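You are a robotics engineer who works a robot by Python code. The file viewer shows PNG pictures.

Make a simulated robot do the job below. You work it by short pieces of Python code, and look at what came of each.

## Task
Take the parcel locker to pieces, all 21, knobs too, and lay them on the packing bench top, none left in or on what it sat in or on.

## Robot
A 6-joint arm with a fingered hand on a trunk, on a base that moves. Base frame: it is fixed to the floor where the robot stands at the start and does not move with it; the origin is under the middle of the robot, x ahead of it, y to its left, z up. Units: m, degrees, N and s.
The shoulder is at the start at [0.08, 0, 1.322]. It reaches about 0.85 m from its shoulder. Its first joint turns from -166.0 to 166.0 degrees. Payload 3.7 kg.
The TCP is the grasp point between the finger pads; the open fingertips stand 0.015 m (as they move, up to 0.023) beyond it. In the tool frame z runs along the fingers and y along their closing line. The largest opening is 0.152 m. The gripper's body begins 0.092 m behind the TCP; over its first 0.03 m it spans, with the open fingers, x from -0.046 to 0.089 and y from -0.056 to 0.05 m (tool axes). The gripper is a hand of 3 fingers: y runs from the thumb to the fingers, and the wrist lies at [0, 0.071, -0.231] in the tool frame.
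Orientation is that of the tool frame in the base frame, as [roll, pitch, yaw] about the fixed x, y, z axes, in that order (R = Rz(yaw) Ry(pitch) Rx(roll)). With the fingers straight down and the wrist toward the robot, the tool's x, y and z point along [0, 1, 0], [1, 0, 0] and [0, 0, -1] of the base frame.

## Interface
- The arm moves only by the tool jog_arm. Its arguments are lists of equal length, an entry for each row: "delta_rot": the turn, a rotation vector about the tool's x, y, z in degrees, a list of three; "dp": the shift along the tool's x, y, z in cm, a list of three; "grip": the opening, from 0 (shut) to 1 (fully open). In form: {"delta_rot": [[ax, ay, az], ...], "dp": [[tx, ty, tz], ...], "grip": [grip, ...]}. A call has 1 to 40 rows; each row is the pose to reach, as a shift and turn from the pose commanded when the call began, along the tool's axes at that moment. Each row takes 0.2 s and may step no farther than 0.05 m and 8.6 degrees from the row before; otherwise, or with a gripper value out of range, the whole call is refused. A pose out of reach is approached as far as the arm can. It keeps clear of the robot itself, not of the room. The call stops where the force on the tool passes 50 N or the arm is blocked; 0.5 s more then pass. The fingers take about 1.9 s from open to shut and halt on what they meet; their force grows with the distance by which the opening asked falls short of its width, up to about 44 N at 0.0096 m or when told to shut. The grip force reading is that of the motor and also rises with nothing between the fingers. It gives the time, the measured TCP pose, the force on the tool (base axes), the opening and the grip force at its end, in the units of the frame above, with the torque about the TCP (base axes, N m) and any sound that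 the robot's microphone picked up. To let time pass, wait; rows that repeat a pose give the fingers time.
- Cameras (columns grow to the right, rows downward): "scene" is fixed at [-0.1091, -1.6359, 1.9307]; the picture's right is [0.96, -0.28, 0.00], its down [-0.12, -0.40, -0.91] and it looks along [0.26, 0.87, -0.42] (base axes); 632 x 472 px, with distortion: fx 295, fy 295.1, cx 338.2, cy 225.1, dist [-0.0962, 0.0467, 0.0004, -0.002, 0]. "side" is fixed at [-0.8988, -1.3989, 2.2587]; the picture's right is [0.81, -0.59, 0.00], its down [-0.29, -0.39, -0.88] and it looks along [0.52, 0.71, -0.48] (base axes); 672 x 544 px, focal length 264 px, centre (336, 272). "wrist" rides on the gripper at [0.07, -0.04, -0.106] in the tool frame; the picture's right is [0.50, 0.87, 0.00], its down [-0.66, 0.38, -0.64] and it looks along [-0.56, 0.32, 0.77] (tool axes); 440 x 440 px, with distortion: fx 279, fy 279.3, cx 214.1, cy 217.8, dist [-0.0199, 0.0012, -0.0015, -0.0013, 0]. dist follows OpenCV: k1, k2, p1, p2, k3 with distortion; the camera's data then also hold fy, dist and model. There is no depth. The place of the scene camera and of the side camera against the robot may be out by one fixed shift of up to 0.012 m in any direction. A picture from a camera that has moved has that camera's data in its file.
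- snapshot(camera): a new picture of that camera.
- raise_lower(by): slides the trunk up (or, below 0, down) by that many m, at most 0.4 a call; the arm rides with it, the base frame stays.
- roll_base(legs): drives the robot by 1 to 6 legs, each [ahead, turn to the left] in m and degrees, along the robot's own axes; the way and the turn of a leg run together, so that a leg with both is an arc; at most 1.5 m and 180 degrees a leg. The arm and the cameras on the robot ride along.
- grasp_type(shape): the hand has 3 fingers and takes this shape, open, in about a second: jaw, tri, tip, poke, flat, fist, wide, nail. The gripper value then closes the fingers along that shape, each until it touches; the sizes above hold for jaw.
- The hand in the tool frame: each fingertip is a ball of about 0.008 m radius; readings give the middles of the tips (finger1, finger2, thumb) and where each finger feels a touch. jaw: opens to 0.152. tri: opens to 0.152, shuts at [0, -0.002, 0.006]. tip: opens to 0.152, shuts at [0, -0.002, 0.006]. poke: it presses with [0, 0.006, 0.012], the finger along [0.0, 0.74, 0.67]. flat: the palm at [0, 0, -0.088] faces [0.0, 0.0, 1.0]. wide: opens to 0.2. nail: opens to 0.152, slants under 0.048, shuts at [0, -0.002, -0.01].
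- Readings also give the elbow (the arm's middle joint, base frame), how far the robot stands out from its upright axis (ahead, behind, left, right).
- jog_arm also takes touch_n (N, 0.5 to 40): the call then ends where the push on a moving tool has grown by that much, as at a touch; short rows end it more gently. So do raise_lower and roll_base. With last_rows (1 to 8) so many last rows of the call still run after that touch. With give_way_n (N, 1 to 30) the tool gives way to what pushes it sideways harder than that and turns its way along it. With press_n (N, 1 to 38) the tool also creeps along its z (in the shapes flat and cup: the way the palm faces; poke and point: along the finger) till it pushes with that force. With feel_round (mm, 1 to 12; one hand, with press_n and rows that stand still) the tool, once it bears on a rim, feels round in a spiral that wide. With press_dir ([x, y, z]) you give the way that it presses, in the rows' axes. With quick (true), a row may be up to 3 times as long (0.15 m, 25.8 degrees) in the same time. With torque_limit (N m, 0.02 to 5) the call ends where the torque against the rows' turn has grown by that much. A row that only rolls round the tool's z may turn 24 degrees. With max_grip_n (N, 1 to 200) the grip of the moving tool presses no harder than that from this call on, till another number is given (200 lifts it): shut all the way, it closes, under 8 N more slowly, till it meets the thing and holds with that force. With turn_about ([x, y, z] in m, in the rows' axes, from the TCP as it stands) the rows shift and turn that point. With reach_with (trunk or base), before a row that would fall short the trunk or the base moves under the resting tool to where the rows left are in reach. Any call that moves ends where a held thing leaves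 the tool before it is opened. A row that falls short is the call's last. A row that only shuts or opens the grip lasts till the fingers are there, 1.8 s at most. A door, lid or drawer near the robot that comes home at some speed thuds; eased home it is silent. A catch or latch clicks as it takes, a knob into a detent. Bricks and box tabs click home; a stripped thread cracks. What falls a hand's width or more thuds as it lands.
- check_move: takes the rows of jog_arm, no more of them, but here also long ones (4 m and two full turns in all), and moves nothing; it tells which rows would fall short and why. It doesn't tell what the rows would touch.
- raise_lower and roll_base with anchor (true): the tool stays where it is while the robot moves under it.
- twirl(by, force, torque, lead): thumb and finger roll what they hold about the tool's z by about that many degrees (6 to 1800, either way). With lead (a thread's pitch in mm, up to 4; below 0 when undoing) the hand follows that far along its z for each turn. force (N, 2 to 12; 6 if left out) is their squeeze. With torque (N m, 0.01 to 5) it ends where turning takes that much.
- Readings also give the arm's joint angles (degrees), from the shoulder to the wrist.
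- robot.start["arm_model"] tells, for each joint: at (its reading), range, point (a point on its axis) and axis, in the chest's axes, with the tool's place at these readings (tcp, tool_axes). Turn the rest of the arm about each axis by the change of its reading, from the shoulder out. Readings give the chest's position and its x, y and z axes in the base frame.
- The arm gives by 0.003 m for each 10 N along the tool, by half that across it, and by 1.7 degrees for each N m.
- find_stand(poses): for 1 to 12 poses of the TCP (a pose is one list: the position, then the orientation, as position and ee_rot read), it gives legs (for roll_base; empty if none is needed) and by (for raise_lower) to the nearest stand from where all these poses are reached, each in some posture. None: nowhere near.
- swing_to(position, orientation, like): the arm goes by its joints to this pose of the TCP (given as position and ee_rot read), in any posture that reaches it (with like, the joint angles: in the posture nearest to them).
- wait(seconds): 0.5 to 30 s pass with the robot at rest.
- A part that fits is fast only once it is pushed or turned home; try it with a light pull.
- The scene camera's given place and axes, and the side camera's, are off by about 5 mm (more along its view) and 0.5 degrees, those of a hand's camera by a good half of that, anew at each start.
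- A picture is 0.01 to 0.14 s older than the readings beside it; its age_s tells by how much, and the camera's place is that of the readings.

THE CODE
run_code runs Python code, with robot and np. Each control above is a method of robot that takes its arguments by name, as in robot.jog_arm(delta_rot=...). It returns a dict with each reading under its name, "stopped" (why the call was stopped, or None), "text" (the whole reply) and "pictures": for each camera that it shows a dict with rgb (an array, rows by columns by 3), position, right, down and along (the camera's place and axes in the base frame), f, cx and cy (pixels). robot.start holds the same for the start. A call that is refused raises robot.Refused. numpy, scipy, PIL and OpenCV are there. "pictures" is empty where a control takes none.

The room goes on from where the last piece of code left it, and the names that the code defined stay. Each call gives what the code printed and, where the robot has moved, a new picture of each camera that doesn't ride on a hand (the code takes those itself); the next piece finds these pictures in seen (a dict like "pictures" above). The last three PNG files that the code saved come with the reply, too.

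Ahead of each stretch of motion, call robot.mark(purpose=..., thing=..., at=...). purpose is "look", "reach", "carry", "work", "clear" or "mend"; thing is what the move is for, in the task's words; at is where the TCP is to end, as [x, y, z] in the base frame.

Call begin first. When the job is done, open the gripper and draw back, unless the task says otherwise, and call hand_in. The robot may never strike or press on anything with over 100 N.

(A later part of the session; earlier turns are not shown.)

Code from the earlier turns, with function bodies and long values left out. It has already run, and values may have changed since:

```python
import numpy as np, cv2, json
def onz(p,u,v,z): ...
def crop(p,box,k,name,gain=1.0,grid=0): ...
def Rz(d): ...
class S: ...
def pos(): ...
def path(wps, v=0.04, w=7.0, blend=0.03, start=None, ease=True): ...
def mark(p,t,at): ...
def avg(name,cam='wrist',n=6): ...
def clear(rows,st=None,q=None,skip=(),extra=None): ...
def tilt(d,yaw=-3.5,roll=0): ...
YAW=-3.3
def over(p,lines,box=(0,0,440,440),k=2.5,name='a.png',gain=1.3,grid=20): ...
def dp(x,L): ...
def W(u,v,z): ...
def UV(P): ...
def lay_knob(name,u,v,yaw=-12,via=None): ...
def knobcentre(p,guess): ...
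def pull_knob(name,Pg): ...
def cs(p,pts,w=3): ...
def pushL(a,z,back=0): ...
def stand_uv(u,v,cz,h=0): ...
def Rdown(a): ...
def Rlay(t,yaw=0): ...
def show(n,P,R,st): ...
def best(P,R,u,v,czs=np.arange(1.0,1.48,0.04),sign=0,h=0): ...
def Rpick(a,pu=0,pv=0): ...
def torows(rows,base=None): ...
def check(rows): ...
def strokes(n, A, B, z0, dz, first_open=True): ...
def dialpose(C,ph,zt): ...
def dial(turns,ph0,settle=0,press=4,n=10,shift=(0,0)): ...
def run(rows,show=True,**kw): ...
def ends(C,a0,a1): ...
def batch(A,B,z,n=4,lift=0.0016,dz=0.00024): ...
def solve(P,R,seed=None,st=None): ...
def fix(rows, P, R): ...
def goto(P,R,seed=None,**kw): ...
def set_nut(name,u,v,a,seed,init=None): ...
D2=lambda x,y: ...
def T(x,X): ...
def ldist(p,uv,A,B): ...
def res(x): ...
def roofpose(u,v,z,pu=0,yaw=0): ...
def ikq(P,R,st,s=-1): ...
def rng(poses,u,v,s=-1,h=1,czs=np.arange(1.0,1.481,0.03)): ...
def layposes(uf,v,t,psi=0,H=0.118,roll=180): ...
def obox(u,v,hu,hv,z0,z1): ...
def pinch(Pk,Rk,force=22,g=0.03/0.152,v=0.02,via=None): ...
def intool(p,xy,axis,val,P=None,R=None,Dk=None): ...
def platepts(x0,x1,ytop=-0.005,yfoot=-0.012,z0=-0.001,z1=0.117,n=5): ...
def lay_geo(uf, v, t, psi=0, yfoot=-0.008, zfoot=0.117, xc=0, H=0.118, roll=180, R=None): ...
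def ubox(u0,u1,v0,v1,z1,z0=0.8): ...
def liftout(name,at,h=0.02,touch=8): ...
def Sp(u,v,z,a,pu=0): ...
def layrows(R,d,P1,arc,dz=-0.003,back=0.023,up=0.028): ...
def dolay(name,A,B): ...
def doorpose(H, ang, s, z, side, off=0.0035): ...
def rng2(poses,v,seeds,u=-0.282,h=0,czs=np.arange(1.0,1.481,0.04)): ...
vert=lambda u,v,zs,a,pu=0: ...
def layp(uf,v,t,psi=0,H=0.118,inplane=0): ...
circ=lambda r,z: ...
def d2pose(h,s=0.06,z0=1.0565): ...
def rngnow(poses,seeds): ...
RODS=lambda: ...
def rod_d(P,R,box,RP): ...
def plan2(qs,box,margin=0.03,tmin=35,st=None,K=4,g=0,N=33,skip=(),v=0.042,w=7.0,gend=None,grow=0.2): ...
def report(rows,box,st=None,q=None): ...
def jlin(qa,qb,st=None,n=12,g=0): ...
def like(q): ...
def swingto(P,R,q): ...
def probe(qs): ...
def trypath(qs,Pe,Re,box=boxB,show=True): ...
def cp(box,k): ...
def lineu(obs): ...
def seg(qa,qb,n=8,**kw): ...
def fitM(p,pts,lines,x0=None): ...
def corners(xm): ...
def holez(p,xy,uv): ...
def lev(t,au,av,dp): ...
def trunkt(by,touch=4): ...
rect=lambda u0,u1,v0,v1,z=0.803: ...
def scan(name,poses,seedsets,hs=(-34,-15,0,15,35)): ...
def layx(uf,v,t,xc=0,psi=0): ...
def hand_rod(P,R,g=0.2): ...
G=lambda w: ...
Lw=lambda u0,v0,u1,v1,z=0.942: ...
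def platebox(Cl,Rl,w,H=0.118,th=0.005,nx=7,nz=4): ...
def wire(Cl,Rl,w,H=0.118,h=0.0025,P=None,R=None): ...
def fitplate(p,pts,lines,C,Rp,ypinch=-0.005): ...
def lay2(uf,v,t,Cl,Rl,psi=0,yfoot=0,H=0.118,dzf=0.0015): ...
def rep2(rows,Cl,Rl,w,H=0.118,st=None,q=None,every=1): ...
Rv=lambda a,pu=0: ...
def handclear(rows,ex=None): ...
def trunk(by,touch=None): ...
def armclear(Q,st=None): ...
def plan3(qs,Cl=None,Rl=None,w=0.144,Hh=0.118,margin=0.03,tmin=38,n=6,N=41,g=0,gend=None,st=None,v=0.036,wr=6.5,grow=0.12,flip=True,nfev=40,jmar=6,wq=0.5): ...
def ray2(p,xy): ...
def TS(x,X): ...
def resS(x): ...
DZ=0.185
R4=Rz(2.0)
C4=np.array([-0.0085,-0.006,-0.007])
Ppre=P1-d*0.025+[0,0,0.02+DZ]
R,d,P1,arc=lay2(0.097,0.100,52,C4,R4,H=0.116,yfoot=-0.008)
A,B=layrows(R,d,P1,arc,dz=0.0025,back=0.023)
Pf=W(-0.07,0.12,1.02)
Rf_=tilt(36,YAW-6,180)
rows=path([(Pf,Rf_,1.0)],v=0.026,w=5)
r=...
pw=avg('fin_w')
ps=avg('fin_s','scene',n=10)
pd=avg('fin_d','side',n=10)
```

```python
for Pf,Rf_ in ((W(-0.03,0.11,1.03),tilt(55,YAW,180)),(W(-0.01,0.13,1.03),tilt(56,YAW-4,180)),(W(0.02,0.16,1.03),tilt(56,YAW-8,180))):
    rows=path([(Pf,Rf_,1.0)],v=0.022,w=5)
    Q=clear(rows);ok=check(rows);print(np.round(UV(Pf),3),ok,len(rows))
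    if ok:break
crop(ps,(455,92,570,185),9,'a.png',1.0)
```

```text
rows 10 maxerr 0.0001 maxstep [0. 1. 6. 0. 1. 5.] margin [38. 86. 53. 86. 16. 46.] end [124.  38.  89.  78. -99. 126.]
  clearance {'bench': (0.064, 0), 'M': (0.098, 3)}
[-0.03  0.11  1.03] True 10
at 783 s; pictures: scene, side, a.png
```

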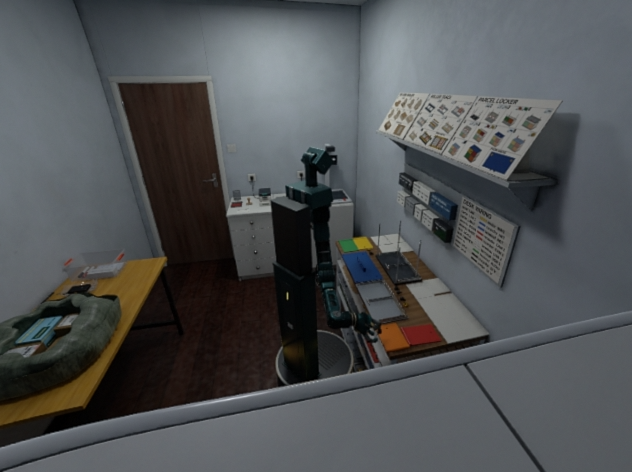

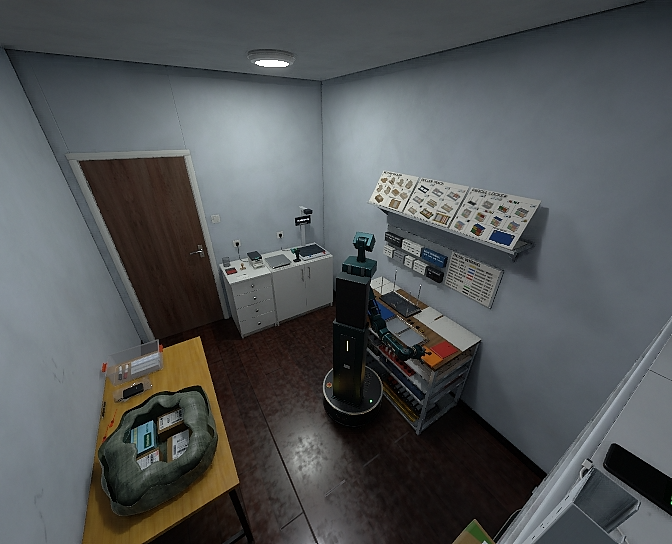

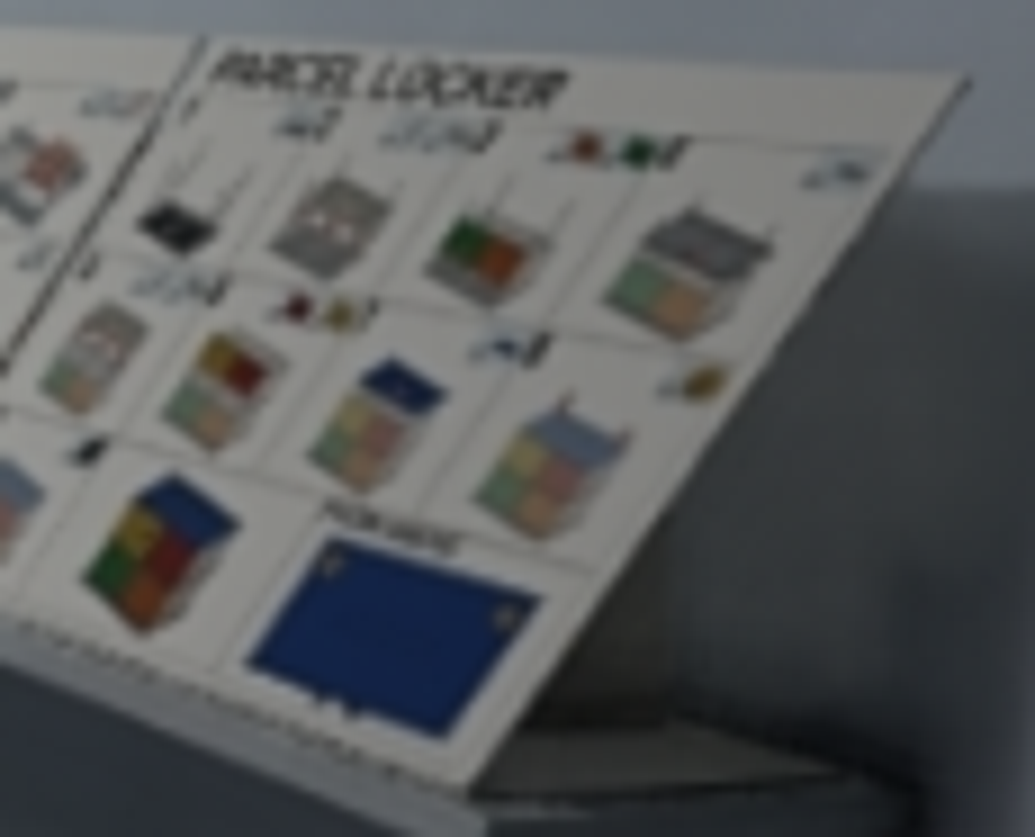

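```python
mark('clear','door 4',Pf)
r=run(rows)
pw=avg('fin_w');crop(pw,(0,0,440,440),2,'a.png',1.1)
ps=avg('fin_s','scene',n=10);crop(ps,(325,215,500,370),6,'b.png',1.4)
```

```text
t 785.9 P [0.382, -0.6811, 1.0298] rpy [-144.8, 0.1, -93.2] F [-0.7, -0.2, -1.0] M [0.0, 0.04, -0.01] w 0.1088 ff 0.0 q [123.8  37.8  89.2  78.3 -99.1 126.2] cz 1.2954
   > joints allow a turn about the tool's z of: [40.0, -30.0]
at 786 s; pictures: scene, side, a.png, b.png
```

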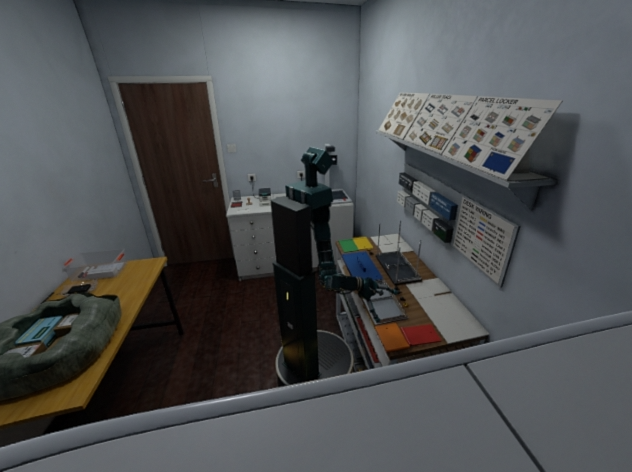

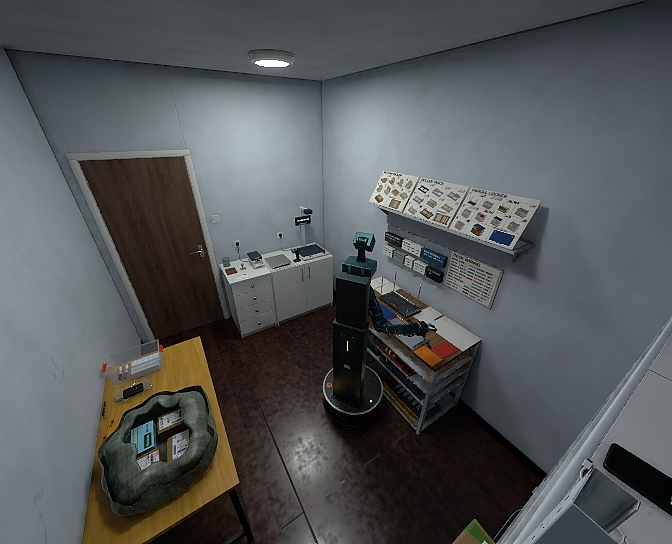

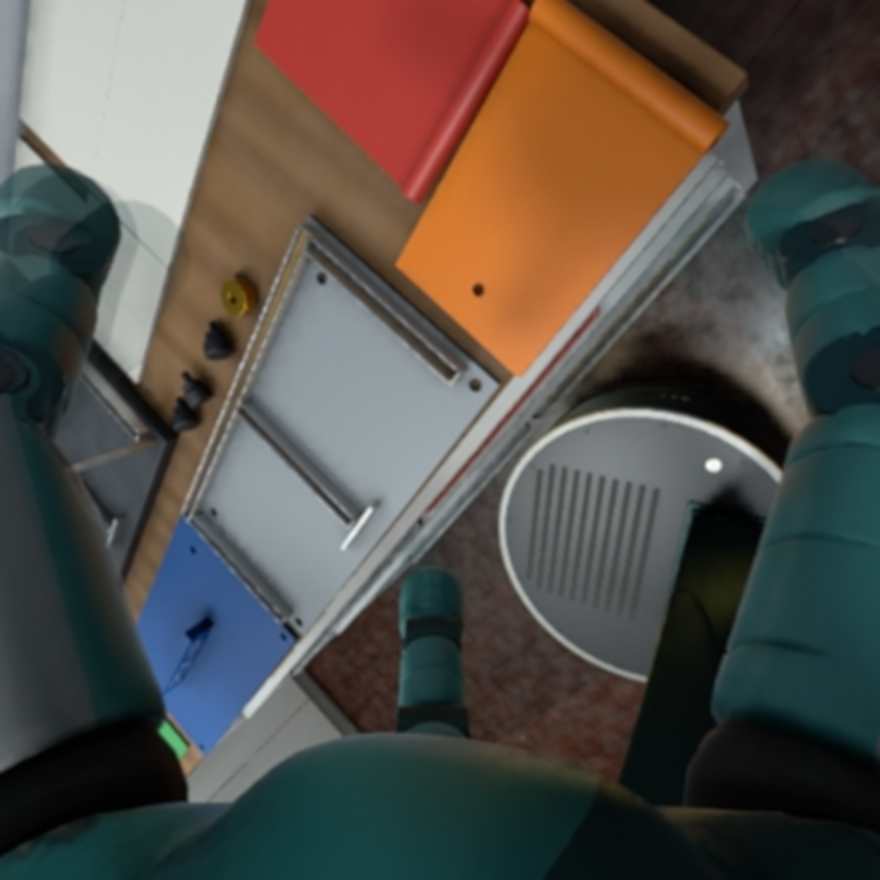

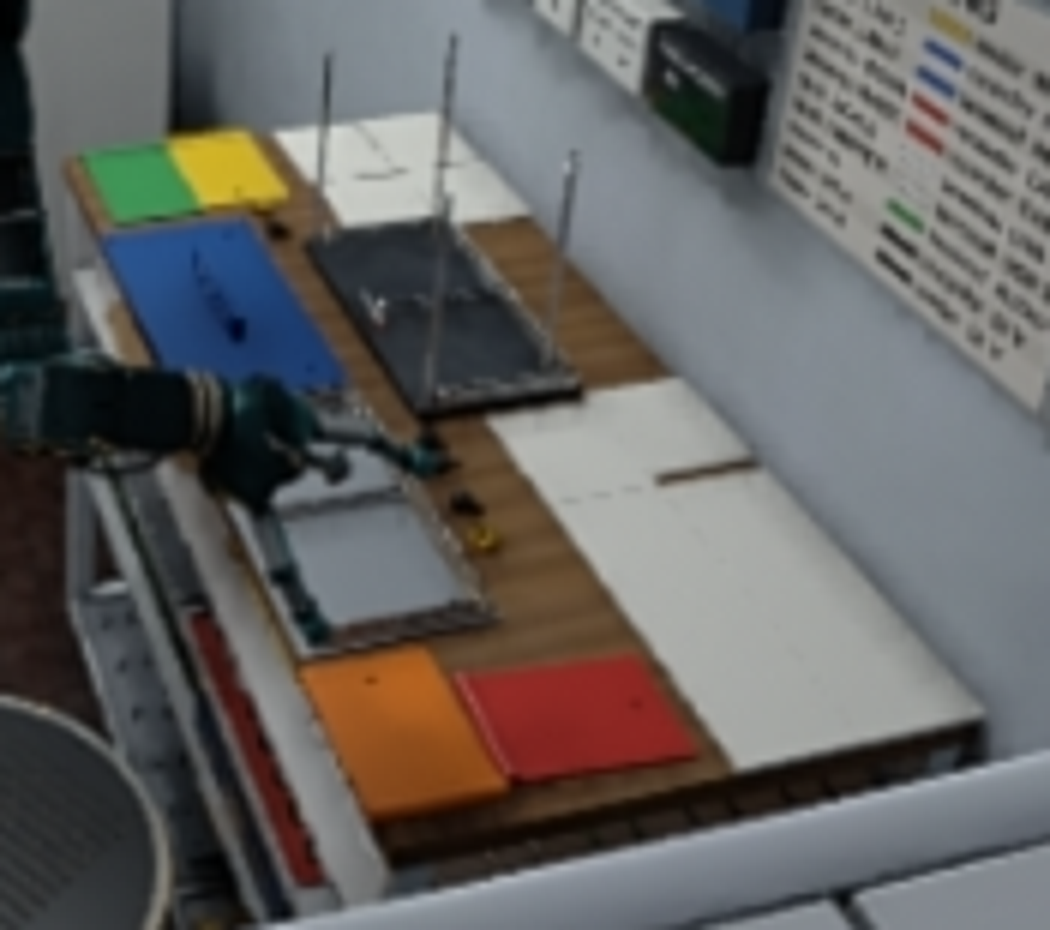

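Request:
hand_in()

```text
Handed in.
```

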